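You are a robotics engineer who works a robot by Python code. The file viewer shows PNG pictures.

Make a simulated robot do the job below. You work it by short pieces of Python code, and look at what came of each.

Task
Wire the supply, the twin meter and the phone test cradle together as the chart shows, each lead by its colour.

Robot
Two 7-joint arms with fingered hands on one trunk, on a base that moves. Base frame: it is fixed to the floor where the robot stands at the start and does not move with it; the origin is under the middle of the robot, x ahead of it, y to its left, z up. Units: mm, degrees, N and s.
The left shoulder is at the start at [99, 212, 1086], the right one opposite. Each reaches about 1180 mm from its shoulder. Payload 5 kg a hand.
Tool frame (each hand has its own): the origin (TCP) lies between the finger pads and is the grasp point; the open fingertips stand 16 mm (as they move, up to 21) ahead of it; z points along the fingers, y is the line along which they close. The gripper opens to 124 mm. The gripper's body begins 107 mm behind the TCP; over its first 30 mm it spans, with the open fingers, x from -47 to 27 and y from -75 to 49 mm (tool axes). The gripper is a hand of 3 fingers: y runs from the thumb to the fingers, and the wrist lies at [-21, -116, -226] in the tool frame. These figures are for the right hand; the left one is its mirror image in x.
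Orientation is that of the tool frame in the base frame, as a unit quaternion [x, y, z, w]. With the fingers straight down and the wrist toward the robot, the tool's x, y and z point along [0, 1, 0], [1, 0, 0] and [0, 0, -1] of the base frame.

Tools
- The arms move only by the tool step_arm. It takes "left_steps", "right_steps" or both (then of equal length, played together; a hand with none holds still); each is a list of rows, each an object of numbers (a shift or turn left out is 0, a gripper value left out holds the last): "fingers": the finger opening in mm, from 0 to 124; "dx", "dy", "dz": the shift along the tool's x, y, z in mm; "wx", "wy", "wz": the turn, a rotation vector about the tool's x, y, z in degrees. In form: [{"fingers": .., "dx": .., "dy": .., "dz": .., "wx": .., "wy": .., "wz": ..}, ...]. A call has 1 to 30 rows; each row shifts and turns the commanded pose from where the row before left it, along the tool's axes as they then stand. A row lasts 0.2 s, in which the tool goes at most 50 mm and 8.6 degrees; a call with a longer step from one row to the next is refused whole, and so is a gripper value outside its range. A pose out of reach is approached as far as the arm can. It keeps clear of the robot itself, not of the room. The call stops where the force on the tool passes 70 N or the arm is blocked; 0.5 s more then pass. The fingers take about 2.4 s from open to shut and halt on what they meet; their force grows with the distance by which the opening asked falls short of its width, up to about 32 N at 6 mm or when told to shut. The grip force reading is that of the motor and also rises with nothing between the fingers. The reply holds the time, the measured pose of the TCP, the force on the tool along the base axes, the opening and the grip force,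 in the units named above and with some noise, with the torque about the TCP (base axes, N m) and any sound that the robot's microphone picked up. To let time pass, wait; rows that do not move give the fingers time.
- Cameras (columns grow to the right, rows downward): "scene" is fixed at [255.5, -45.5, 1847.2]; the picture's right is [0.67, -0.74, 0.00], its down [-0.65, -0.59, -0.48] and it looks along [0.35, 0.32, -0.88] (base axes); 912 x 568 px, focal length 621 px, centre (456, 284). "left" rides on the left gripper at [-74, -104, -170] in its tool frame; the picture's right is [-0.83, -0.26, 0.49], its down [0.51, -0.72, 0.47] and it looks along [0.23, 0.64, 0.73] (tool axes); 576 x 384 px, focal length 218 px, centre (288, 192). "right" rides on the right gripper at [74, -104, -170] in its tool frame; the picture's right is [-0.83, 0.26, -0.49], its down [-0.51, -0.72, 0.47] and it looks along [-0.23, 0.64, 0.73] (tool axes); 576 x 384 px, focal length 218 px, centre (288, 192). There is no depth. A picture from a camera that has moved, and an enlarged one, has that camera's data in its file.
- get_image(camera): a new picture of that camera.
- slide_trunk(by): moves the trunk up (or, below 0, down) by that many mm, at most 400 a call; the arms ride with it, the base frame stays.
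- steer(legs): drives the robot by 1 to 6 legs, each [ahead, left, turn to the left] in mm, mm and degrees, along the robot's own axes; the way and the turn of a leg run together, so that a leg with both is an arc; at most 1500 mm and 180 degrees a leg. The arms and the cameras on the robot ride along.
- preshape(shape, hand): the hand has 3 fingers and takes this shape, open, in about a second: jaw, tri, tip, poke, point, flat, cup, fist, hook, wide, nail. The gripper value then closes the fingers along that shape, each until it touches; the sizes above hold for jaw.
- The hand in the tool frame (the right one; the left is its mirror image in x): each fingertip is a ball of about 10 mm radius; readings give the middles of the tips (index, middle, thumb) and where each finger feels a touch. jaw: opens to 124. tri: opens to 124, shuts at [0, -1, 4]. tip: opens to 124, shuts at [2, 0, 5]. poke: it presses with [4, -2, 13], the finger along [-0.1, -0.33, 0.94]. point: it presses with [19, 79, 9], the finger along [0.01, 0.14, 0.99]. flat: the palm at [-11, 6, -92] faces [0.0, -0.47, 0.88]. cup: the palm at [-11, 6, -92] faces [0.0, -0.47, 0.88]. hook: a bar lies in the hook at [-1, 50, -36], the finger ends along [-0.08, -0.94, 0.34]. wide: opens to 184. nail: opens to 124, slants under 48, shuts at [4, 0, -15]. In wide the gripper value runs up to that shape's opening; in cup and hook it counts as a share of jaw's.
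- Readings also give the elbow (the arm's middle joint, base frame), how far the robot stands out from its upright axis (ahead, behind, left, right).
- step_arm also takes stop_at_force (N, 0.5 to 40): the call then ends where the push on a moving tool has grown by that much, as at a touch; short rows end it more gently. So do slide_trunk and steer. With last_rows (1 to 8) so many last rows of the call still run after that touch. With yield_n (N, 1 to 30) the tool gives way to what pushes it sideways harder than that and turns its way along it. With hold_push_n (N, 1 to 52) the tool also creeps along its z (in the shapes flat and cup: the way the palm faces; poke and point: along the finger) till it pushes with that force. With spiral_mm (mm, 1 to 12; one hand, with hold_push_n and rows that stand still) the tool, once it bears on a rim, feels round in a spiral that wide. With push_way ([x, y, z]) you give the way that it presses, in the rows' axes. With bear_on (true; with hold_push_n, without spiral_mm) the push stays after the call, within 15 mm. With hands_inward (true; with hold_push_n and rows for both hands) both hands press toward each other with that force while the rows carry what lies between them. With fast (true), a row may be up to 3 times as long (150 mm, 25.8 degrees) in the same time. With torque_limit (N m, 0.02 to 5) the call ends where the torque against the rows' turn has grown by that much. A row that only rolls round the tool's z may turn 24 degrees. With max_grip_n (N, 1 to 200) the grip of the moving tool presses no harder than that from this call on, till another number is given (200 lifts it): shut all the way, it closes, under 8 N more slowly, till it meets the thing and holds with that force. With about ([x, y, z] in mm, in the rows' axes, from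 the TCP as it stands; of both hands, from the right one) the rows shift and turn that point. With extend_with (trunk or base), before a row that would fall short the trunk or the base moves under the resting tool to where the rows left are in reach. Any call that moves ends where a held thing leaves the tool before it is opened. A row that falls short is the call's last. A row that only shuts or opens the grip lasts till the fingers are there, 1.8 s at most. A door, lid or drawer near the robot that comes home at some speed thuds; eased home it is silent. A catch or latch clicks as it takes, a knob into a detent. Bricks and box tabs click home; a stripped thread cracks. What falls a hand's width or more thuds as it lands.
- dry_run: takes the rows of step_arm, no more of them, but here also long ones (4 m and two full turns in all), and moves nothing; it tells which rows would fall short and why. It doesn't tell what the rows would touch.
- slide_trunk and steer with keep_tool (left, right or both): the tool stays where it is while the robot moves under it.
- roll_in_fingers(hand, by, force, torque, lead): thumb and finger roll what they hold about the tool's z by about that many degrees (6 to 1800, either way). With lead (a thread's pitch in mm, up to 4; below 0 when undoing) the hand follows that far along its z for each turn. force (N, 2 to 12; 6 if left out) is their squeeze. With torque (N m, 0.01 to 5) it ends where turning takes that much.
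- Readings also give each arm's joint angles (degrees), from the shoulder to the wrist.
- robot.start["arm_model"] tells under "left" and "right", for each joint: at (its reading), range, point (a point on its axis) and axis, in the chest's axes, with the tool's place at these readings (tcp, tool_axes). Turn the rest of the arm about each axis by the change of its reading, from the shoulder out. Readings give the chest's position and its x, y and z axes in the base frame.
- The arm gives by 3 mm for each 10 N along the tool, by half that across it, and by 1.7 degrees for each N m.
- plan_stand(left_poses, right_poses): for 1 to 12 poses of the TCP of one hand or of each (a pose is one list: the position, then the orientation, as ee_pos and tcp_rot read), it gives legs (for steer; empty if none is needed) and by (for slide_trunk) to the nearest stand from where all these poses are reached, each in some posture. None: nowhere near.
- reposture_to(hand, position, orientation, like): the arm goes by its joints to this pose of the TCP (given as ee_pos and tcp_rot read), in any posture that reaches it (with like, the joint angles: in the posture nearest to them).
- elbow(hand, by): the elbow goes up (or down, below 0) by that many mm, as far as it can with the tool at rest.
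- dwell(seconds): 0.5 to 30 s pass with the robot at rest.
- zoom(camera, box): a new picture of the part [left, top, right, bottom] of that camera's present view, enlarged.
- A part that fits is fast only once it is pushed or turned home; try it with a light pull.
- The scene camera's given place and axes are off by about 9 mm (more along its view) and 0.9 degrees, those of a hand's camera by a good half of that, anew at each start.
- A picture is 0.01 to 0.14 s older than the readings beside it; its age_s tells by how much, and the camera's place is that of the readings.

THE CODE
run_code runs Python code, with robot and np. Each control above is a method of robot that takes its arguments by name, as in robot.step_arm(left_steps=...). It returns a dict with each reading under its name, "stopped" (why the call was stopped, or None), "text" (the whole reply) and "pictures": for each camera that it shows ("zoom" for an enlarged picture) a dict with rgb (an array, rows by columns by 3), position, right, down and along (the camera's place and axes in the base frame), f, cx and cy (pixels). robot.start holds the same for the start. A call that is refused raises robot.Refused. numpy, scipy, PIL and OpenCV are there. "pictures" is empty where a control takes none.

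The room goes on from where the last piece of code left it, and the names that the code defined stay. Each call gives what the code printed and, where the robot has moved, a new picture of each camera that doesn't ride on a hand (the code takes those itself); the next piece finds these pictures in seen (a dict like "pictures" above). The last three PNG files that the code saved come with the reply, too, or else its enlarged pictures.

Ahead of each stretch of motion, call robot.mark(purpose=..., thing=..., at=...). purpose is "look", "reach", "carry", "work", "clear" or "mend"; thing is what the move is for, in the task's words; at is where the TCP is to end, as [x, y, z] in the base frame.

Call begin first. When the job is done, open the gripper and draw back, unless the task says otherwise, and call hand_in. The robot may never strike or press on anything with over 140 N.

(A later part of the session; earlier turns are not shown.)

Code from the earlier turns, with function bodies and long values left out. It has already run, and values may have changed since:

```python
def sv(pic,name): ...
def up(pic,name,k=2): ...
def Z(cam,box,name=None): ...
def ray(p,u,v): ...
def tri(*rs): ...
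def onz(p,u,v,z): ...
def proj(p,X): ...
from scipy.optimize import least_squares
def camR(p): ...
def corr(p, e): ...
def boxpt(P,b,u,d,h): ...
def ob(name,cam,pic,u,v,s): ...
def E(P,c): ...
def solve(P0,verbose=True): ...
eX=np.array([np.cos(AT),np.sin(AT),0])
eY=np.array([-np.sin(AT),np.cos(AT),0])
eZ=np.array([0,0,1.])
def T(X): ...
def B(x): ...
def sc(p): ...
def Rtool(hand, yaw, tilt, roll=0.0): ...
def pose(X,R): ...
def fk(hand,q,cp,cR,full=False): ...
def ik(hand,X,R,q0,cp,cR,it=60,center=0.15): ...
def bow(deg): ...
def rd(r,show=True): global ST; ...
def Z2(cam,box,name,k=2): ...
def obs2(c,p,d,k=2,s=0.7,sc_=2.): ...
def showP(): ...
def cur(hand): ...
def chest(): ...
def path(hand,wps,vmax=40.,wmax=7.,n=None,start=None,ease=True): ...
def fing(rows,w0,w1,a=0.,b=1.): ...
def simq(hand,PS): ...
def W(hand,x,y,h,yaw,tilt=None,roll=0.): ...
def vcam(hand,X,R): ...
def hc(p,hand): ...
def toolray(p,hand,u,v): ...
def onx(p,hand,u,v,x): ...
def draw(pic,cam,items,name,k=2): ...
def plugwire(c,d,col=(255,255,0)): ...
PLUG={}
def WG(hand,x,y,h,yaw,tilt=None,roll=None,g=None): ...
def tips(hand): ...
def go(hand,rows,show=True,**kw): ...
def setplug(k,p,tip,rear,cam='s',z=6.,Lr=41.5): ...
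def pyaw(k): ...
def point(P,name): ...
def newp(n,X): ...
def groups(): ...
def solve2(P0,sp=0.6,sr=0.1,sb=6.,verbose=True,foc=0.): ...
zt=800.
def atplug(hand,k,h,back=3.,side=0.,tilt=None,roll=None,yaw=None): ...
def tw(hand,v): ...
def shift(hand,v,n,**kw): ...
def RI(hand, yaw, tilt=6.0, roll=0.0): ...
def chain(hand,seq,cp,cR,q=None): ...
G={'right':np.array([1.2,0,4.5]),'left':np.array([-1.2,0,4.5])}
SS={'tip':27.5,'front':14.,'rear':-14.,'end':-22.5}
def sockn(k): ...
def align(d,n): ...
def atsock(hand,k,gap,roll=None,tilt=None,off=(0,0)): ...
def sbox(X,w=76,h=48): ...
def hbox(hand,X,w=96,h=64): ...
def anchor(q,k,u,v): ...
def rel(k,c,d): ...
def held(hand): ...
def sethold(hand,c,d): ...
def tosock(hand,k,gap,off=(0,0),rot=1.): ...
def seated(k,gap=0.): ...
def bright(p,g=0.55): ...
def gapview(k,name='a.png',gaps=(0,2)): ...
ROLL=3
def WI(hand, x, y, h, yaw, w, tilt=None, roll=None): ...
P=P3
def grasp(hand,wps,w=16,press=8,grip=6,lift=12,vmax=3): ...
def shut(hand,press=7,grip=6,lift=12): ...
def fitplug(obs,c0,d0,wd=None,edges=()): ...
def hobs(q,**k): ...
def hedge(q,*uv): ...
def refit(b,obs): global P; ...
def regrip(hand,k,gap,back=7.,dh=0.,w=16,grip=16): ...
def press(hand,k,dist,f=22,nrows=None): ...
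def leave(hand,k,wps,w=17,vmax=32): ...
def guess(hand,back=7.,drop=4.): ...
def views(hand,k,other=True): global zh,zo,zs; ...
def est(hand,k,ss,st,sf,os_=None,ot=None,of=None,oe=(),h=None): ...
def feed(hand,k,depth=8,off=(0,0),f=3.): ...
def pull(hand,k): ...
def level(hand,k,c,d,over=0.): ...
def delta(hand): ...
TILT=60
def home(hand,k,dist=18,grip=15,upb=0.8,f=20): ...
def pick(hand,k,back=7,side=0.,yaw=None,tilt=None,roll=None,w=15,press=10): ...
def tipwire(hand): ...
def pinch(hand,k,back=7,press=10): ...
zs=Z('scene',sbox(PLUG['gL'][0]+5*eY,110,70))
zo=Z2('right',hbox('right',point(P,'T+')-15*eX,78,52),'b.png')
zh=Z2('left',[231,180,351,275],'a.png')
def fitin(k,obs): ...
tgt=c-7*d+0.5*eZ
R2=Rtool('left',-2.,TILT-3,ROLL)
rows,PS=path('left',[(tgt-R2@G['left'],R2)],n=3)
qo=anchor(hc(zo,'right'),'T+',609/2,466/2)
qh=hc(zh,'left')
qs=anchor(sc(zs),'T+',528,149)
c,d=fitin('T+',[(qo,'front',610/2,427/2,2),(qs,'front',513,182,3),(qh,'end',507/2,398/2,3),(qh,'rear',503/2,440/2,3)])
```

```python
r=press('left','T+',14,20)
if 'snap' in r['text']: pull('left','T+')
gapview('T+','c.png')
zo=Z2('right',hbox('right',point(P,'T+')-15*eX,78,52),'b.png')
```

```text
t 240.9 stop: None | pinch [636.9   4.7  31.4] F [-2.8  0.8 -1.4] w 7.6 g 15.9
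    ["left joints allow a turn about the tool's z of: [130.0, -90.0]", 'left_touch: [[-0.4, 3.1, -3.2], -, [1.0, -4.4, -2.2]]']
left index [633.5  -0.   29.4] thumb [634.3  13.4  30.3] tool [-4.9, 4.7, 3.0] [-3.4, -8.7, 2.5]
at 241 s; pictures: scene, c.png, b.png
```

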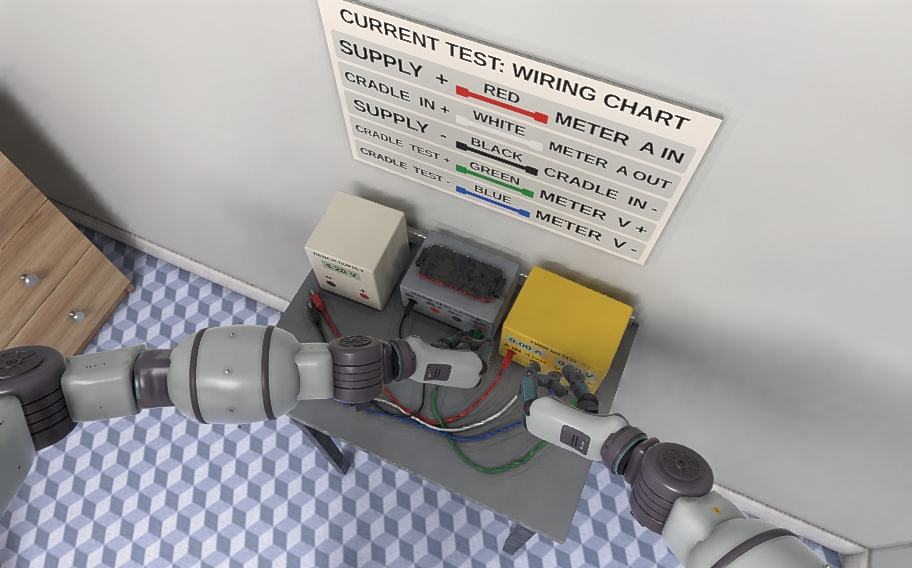

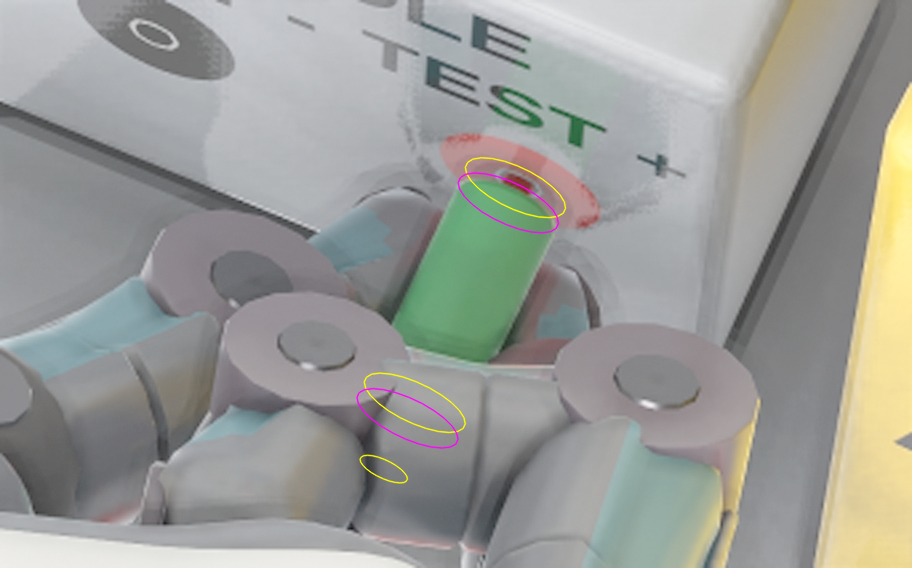

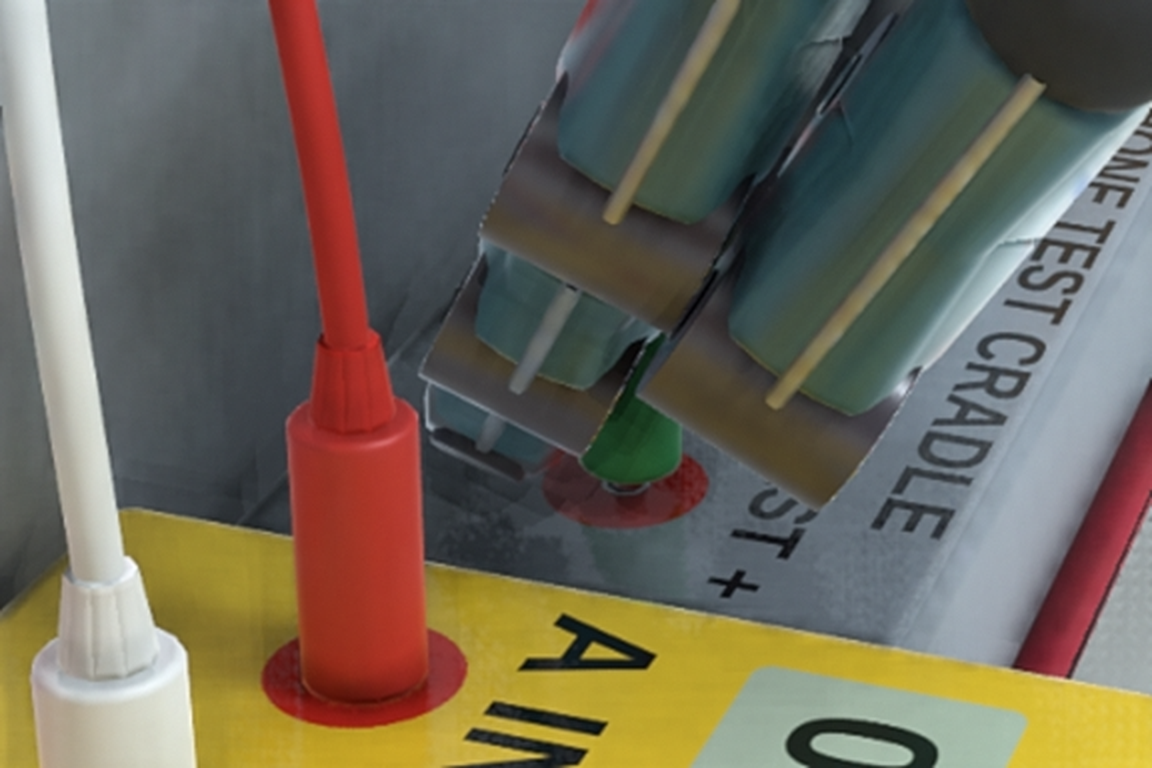

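```python
n=sockn('T+');tgt=point(P,'T+')-(3.3+14+8)*n+0.0*eZ;R2=Rtool('left',-1.,TILT,0)
robot.mark(purpose='mend',thing='green plug in TEST +, grip anew',at=list(tgt))
rows,PS=path('left',[(tgt-1.5*n-0.5*eZ-R2@G['left'],R2)],n=3)
for x in rows: x['fingers']=16
r=go('left',[{'fingers':16}]+rows);tips('left');print('target',T(tgt)-[0,0,zt])
views('left','T+')
```

```text
t 243.1 stop: None | pinch [623.    3.3  44.8] F [ 0.4 -0.  -0.1] w 16.4 g 0.1
    ["left joints allow a turn about the tool's z of: [130.0, -90.0]"]
left index [621.8 -14.8  42.7] thumb [622.9  22.1  46.5] tool [-3.5, 18.2, 4.9] [0.0, -18.7, 3.1]
target [621.7   4.3  40.4]
at 243 s; pictures: scene, a.png, b.png, c.png
```

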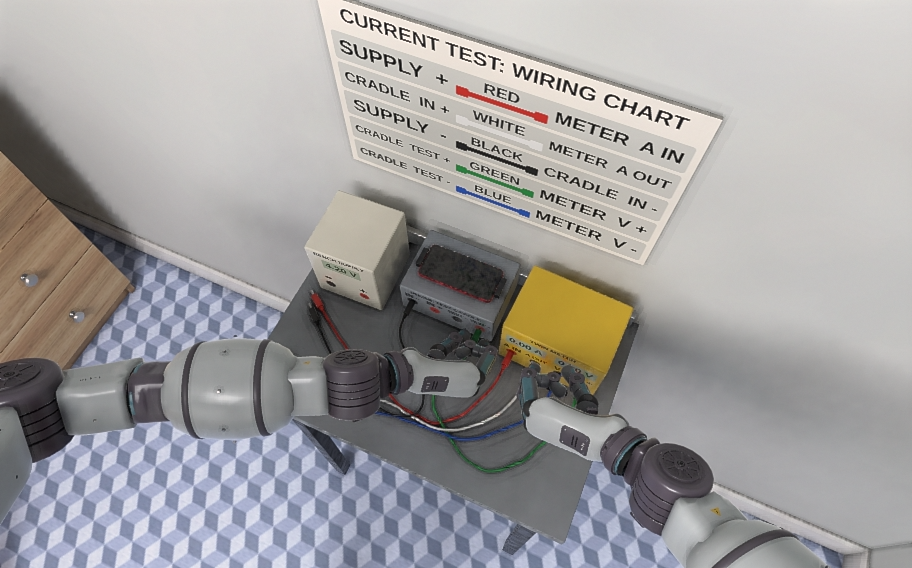

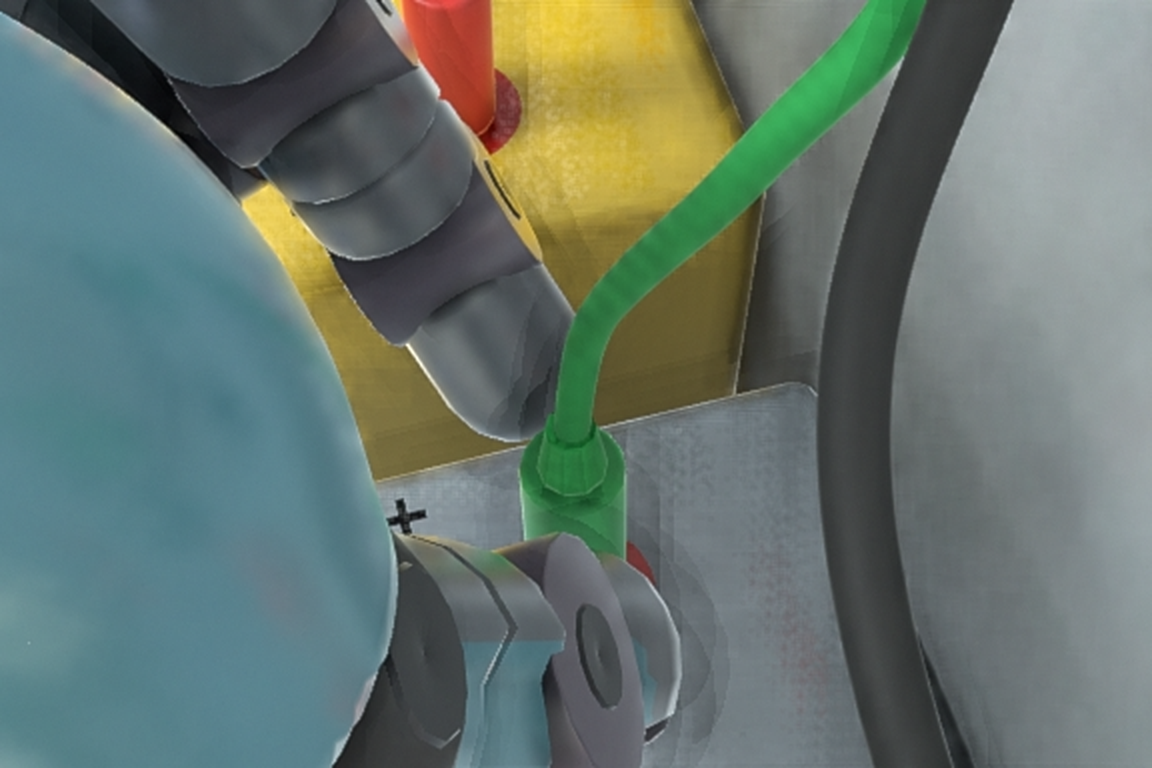

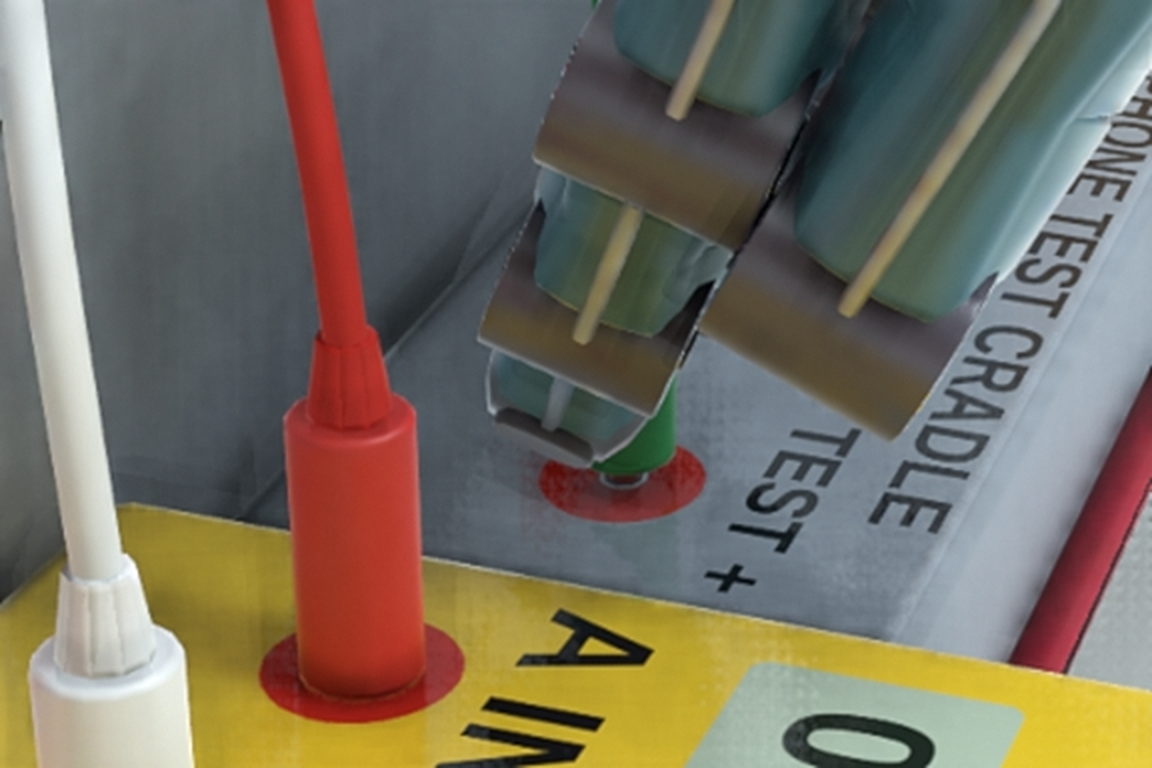

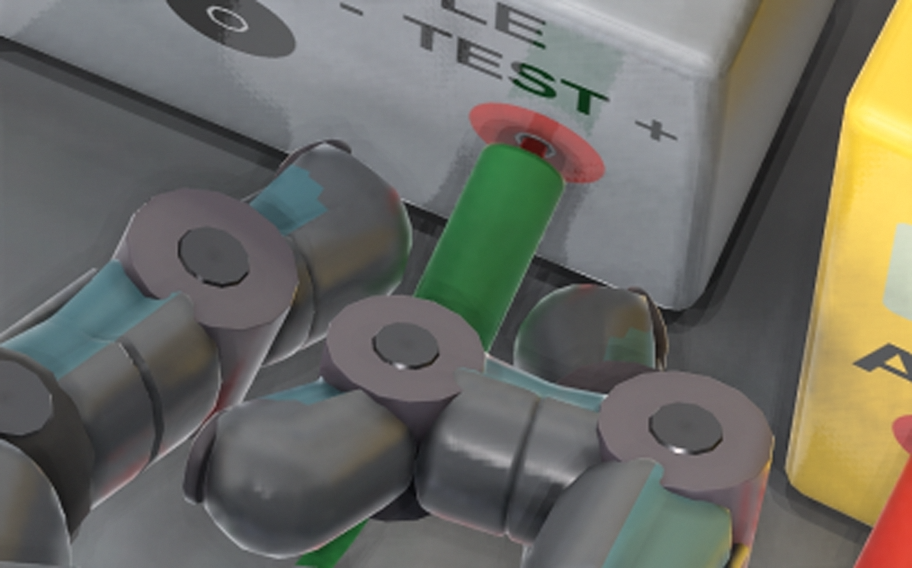

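```python
X,R=cur('left');R2=Rtool('left',-1.,TILT,4);tgt=B([622.5,4.2,zt+41.6])
rows,PS=path('left',[(tgt-R2@G['left'],R2)],n=2)
r=go('left',rows+[{'fingers':0}],max_grip_n=16);tips('left')
views('left','T+')
```

```text
t 245.1 stop: None | pinch [621.3   4.7  41.1] F [ 0.6  0.6 -0.1] w 6.9 g 15.9
    ["left joints allow a turn about the tool's z of: [230.0, -80.0]", 'left_touch: [[-2.5, 7.2, 5.2], -, [-0.5, -4.4, 4.1]]']
left index [620.5  -8.2  40.2] thumb [621.9  16.8  41.3] tool [-3.1, 12.8, 4.8] [-0.1, -12.1, 4.4]
at 245 s; pictures: scene, a.png, b.png, c.png
```

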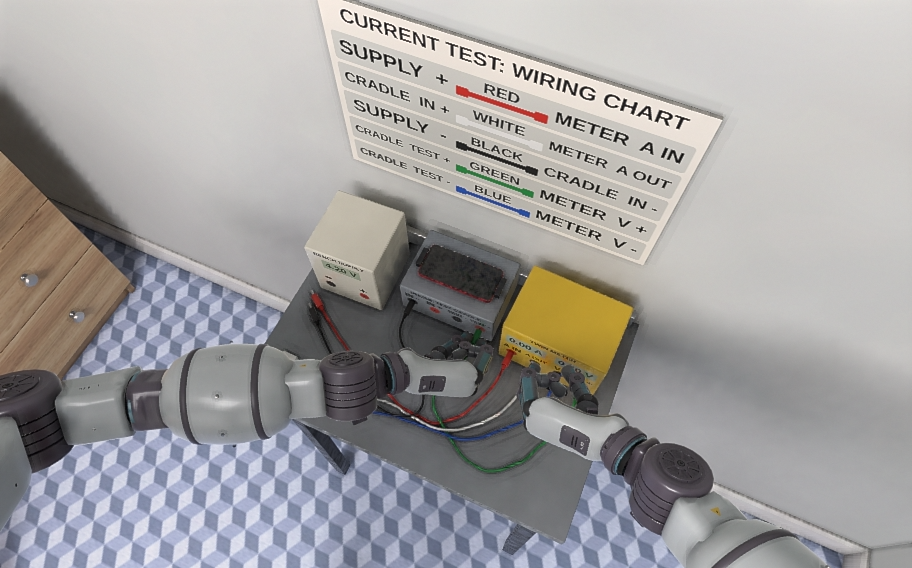

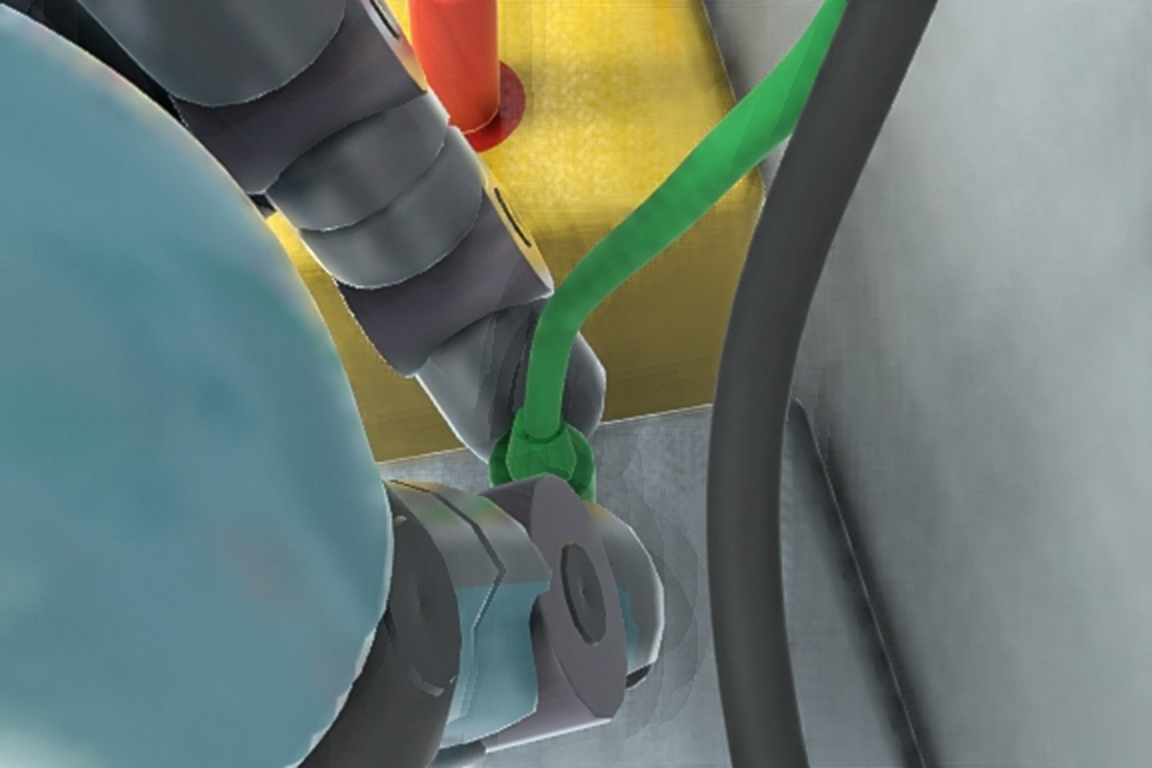

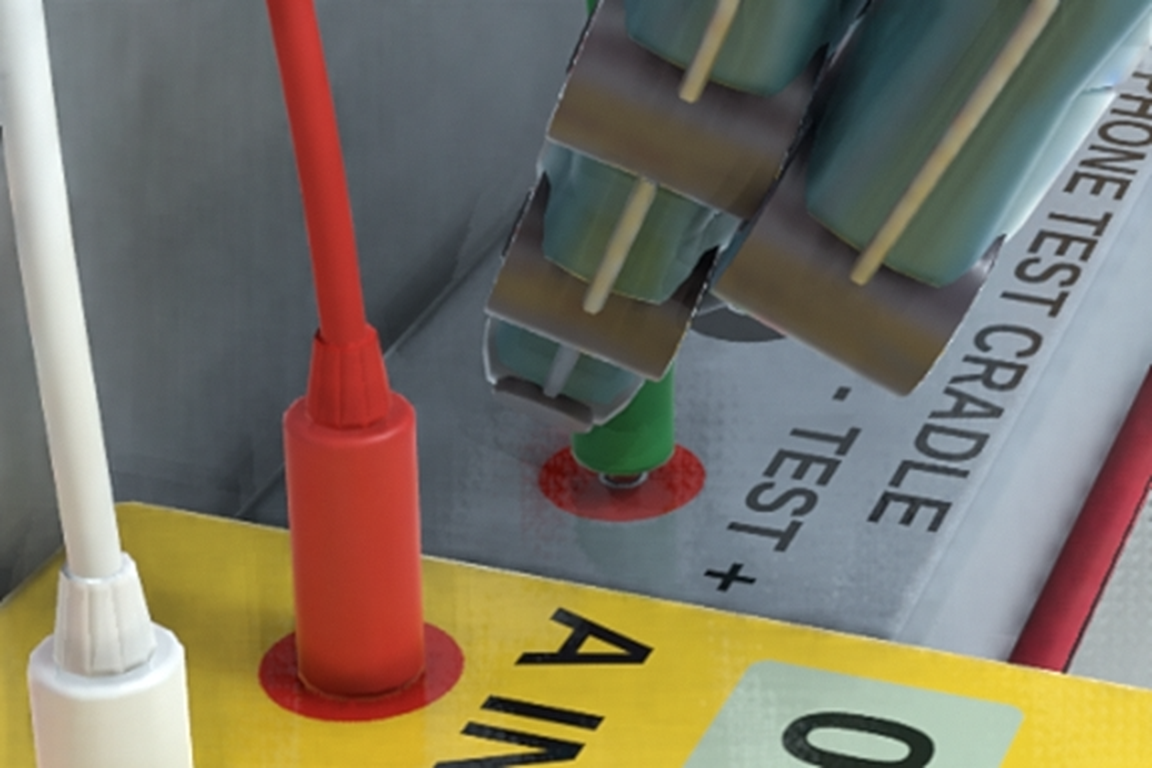

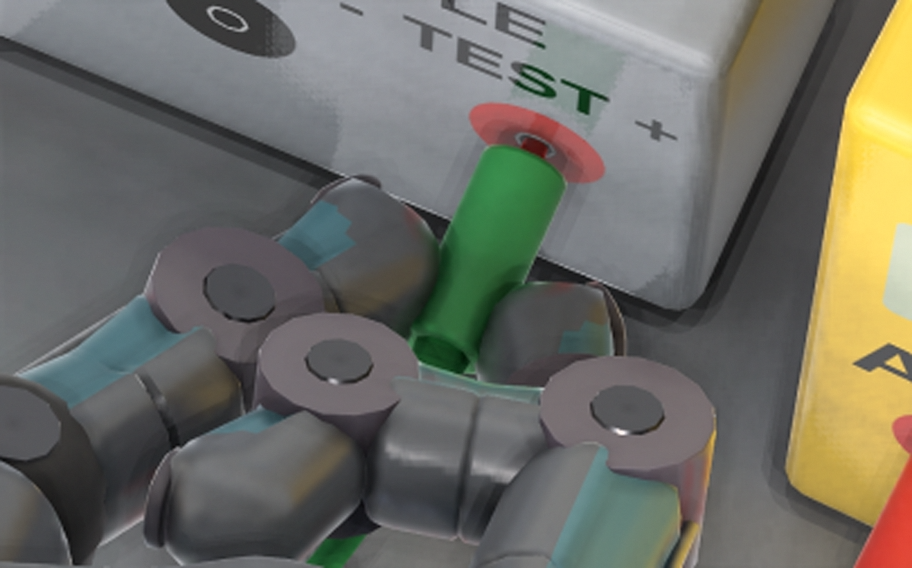

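```python
r=press('left','T+',13,20)
if 'snap' in r['text']: pull('left','T+')
gapview('T+','c.png')
zo=Z2('right',hbox('right',point(P,'T+')-15*eX,78,52),'b.png')
```

```text
t 246.9 stop: None | pinch [627.    4.4  42.3] F [-15.2   3.9   0.2] w 7.8 g 15.7
    ["left joints allow a turn about the tool's z of: [130.0, -80.0]", 'heard: snap', 'left_touch: [[-3.1, 6.1, 4.4], -, [-1.4, -6.1, 4.1]]']
left index [626.1  -8.5  41.4] thumb [625.8  17.3  42.1] tool [-3.1, 12.8, 4.8] [-1.3, -12.9, 3.0]
t 248.0 stop: None | pinch [625.6   5.2  41.6] F [2.1 0.5 1. ] w 7.6 g 16.4
    ["left joints allow a turn about the tool's z of: [230.0, -80.0]", 'left_mean force: [1.52, 0.91, -0.15]', 'left_touch: [[-1.6, 6.2, 4.1], -, [-0.8, -6.6, 3.9]]']
at 248 s; pictures: scene, c.png, b.png
```

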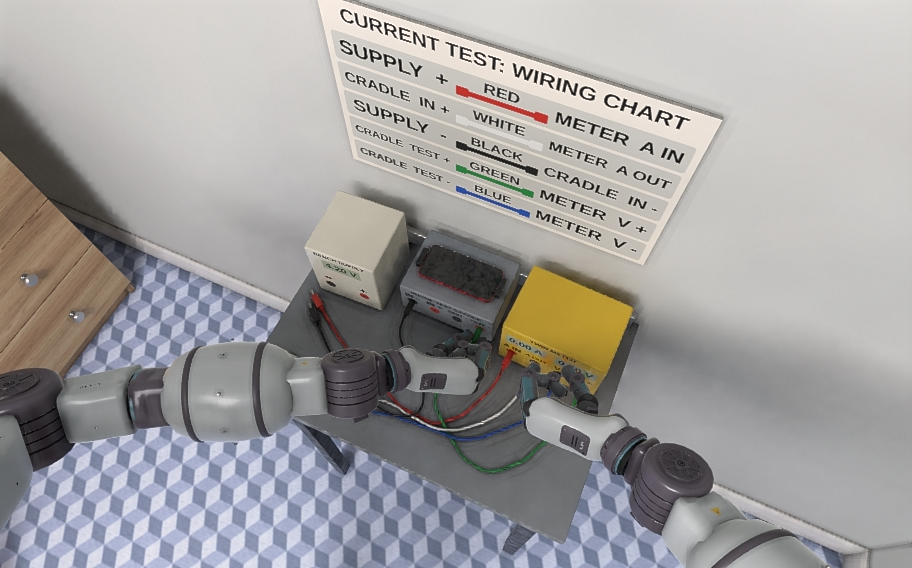

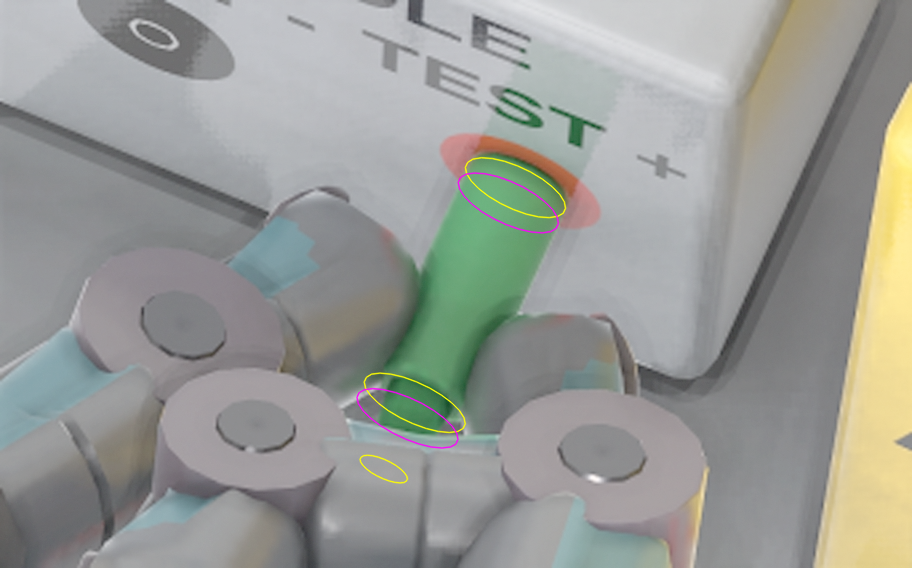

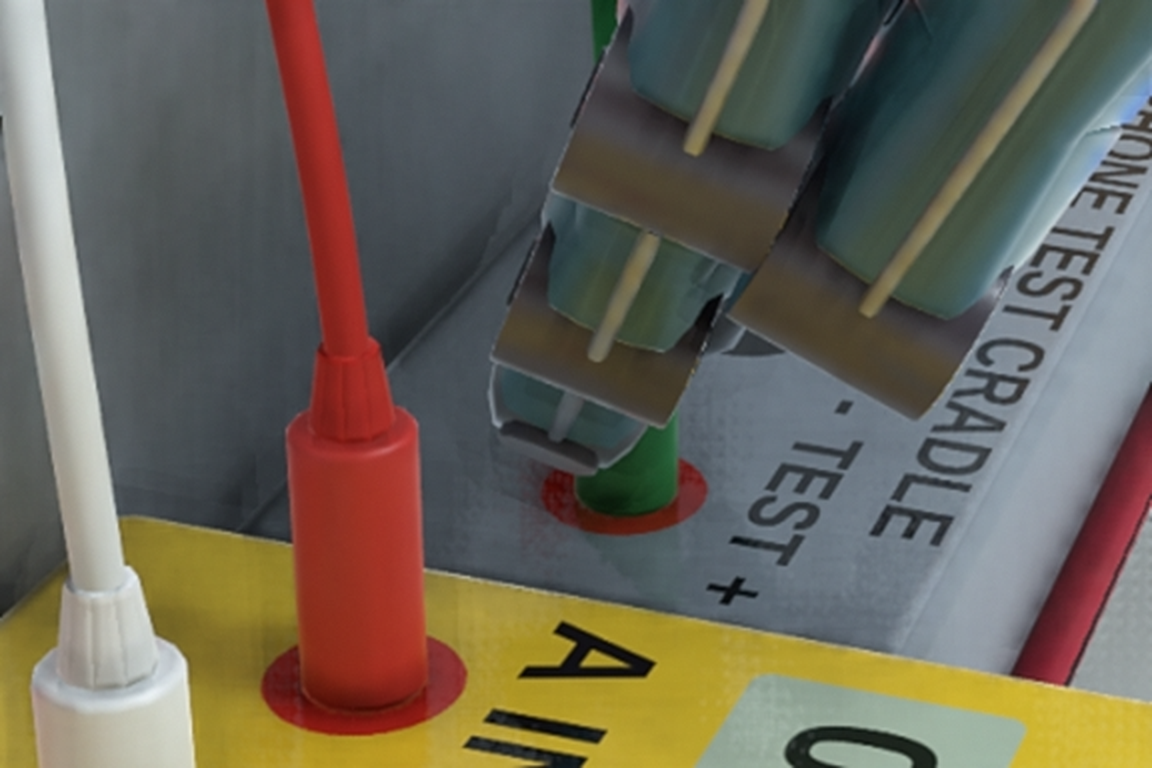

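```python
w=atplug('left','bL',42,28)
rows,PS=leave('left','T+',[WG('left',560,30,95,12),WG('left',480,140,90,55),w],w=16)
t=robot.dry_run(left_steps=rows)['text'];print(len(rows),t)
if 'every row' in t:
    robot.mark(purpose='reach',thing='blue lead free plug',at=list(w[0]))
    go('left',rows);tips('left')
    zs=Z('scene',sbox(PLUG['bL'][0]+5*eY,110,70),'c.png')
    p=robot.get_image(camera='left')['pictures']['left'];up(p,'a.png',2)
```

```text
left margins [39, 36, 32, 28, 25, 23, 22, 21, 20, 20, 20, 21, 22, 23, 22, 21, 20, 20, 20] q [ 22.   9. -37. 114. -59. -95.   1.] elbow [-13. 317. 847.]
19 every row is in reach
left fingertips at the last pose, as now bent (base frame): [[362.0, 369.0, 840.0], [354.0, 312.0, 885.0], [326.0, 357.0, 840.0]]
t 253.8 stop: None | pinch [441.2 234.   39.6] F [1.1 0.6 0.7] w 17.0 g 0.1
    ["left joints allow a turn about the tool's z of: [100.0, -110.0]"]
left index [459.2 234.   39. ] thumb [422.6 234.2  39.9] tool [-2.4, 17.9, 5.5] [-0.1, -18.6, 3.9]
at 254 s; pictures: scene, c.png, a.png
```

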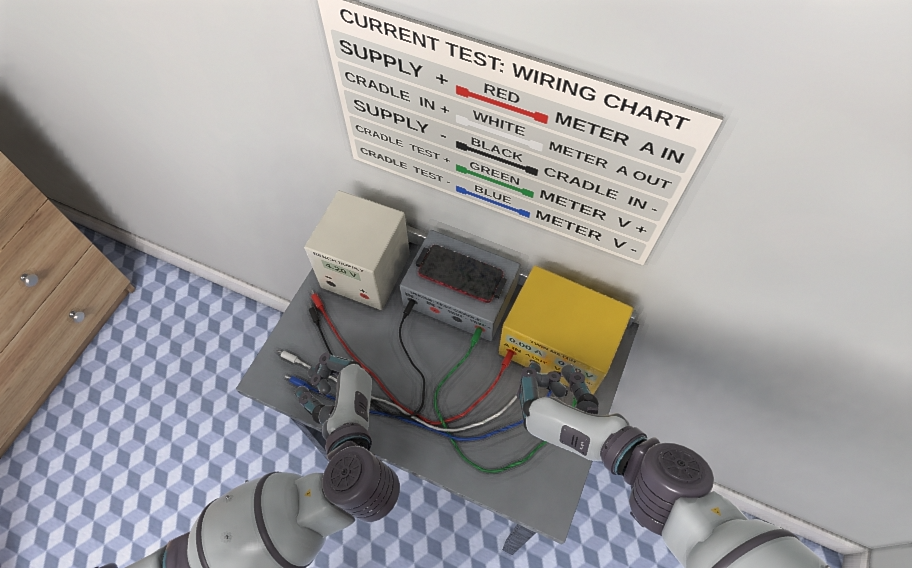

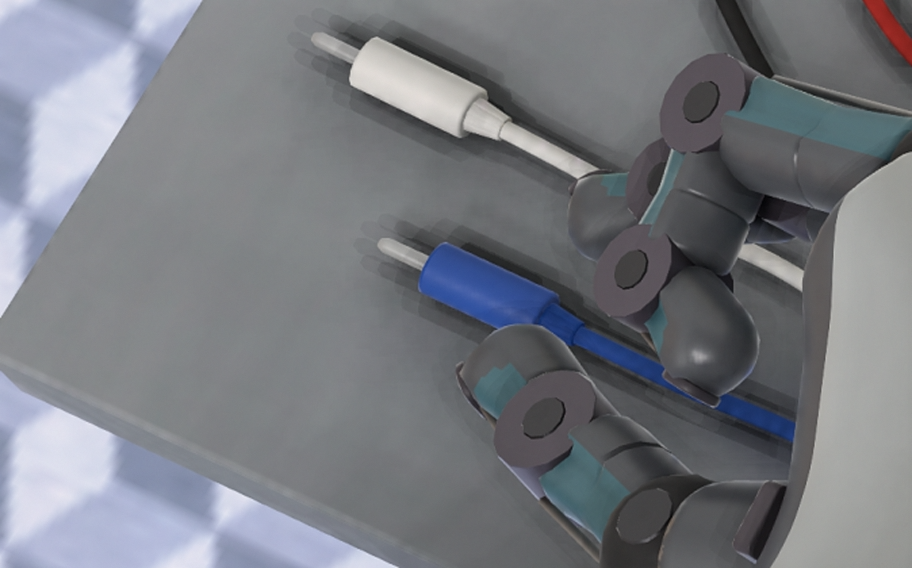

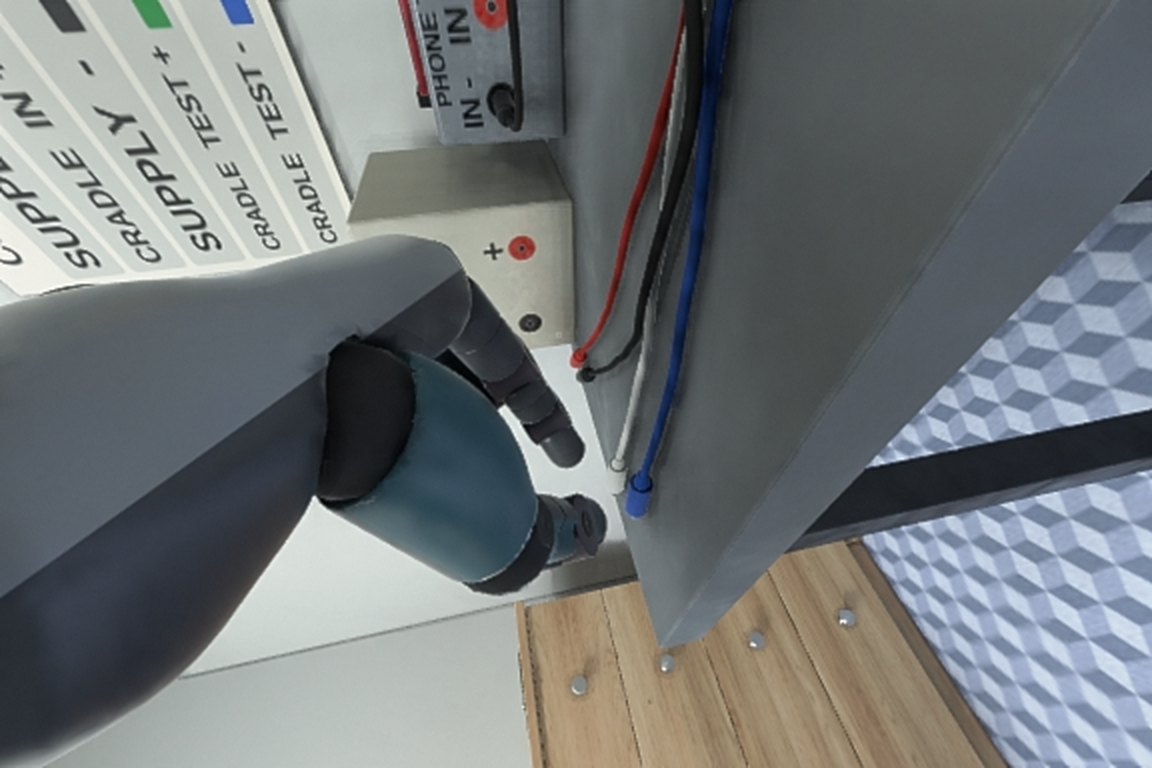

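```python
setplug('bL',zs,(378,244),(547,311));setplug('wL',zs,(312,37),(475,112))
robot.mark(purpose='reach',thing='blue lead free plug',at=list(atplug('left','bL',10,7)[0]))
rows,PS=path('left',[atplug('left','bL',24,8,roll=5)],vmax=10,ease=False)
X,R=atplug('left','bL',24,8,roll=5)
r2,_=path('left',[atplug('left','bL',18,7,roll=5),atplug('left','bL',3,7,roll=5)],vmax=3.5,ease=False,start=(X,R))
rows+=r2
for x in rows: x['fingers']=15
r=go('left',rows,stop_at_force=7);tips('left')
ok=pinch('left','bL',press=16)
zs=Z('scene',sbox(PLUG['bL'][0]+5*eY,110,70))
draw(zs,'scene',tipwire('left')+(plugwire(*held('left')) if ok else []),'c.png',1)
zh=Z2('left',[231,180,351,275],'a.png')
```

```text
bL [443.5 262.1   6. ] yaw 91.7 len 41.1
wL [477.8 299.5   6. ] yaw 88.4 len 41.9
t 256.9 stop: stopped in row 10 (left hand): the force on the tool changed by as much as was asked; the commanded pose now lies on the row's line, as far along as the tool got | pinch [443.8 254.6   9.9] F [ 0.5 -0.8  3.8] w 15.0 g 0.0
    ["left joints allow a turn about the tool's z of: [110.0, -110.0]", "stopped in row 10 (left hand): the force on the tool changed by as much as was asked; the commanded pose now lies on the row's line, as far along as the tool got", 'left_touch: [-, -, [-2.9, -22.3, 16.0]]']
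left index [460.3 255.7  10.4] thumb [425.6 254.8  11.5] tool [-1.8, 16.5, 5.5] [1.9, -17.9, 3.6]
t 258.6 stop: None | pinch [443.3 254.2   8.6] F [ 2.2 -0.5 15.4] w 2.1 g 5.9
    ["left joints allow a turn about the tool's z of: [80.0, -110.0]", 'left_mean force: [0.51, -1.08, 13.62]', 'left_touch: [[-6.2, 14.8, 14.8], -, [-2.1, -7.0, 6.5]]']
left index [457.4 255.9   8.7] thumb [430.5 253.   10.1] tool [-1.8, 14.0, 6.3] [0.8, -12.7, 2.4]
t 259.6 stop: None | pinch [443.9 256.5  16.1] F [ 0.6 -0.8  0.2] w 2.7 g 2.9
    ["left joints allow a turn about the tool's z of: [70.0, -110.0]", 'left_touch: [[-4.1, 5.7, 7.6], -, [-2.5, -6.2, 5.0]]']
left index [457.1 257.9  15.4] thumb [429.8 256.9  17.1] tool [-2.4, 13.1, 6.3] [1.2, -13.9, 4.0]
held True
at 260 s; pictures: scene, c.png, a.png
```

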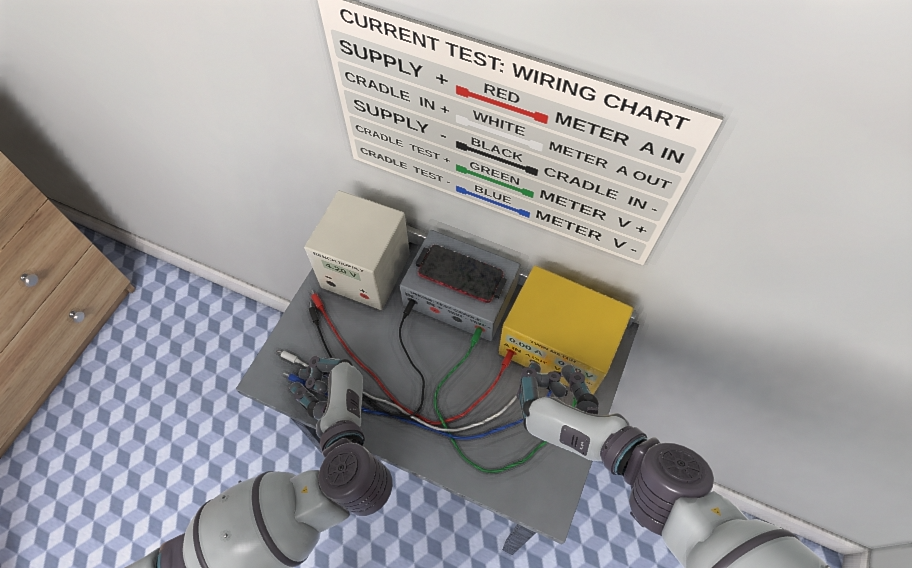

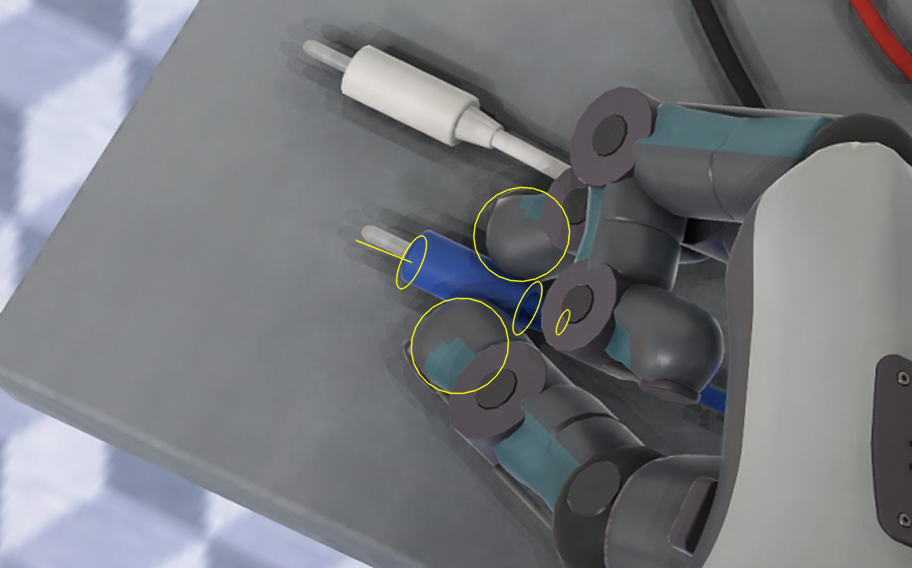

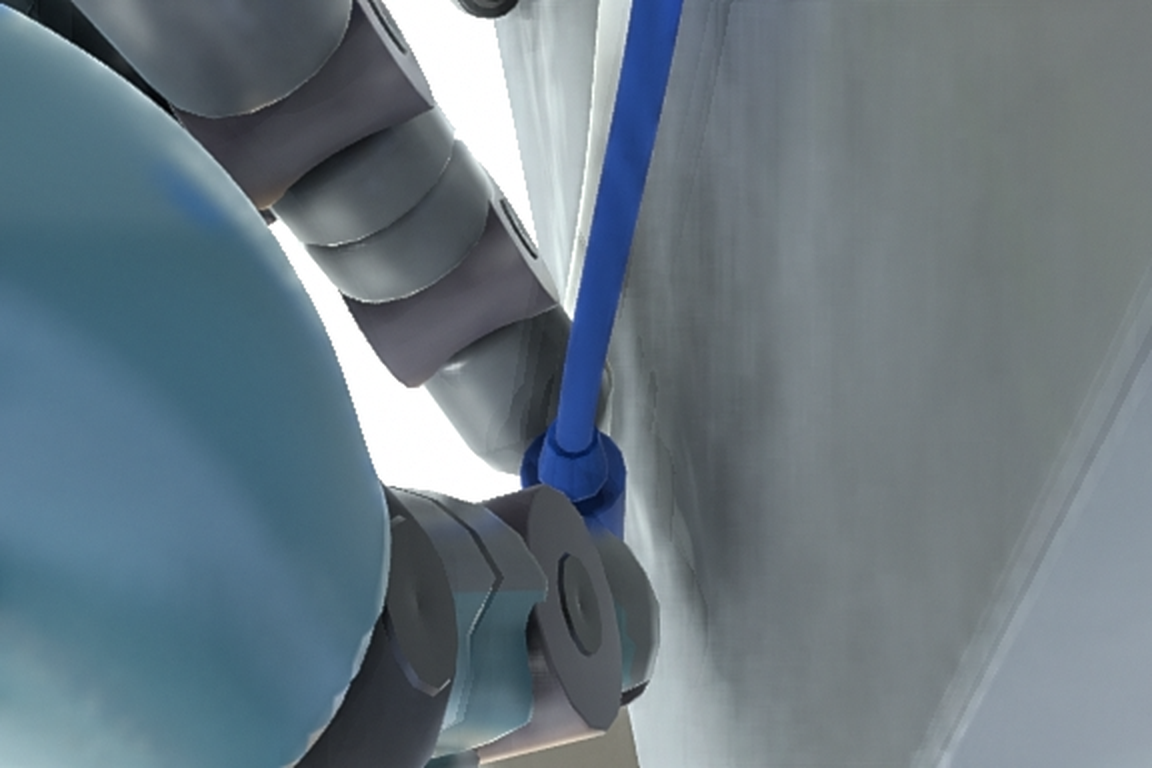

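```python
w=atsock('left','T-',8,roll=4,off=(0.5,2.5))
rows,PS=path('left',[WG('left',440,222,52,82),WG('left',452,135,85,45),WG('left',520,68,75,12),WG('left',575,50,55,0),w],vmax=26,wmax=6.5)
simq('left',PS);print(len(rows));t=robot.dry_run(left_steps=rows)['text'];print(t)
if 'every row' in t:
    robot.mark(purpose='carry',thing='blue lead plug to CRADLE TEST -',at=list(w[0]))
    r=go('left',[{'fingers':0}]+rows,max_grip_n=10);tips('left')
    views('left','T-')
```

```text
left margins [19, 21, 23, 25, 23, 21, 19, 17, 16, 15, 15, 15, 17, 19, 21, 23, 26, 29, 32, 35, 37] q [ 50.  37. -59. 107.  17. -25. -37.] elbow [150. 528. 987.]
21
every row is in reach
left fingertips at the last pose, as now bent (base frame): [[564.0, 226.0, 843.0], [505.0, 228.0, 891.0], [556.0, 252.0, 845.0]]
t 265.1 stop: None | pinch [606.2  49.8  43.9] F [-0.9 -0.6 -0.7] w 2.5 g 5.3
    ["left joints allow a turn about the tool's z of: [230.0, -90.0]", 'left_touch: [[-3.6, 5.7, 6.7], -, [-3.3, -6.2, 4.7]]']
left index [606.1  37.3  42.3] thumb [605.8  62.6  45.7] tool [-3.2, 12.4, 5.7] [0.7, -12.6, 2.7]
at 265 s; pictures: scene, a.png, b.png, c.png
```

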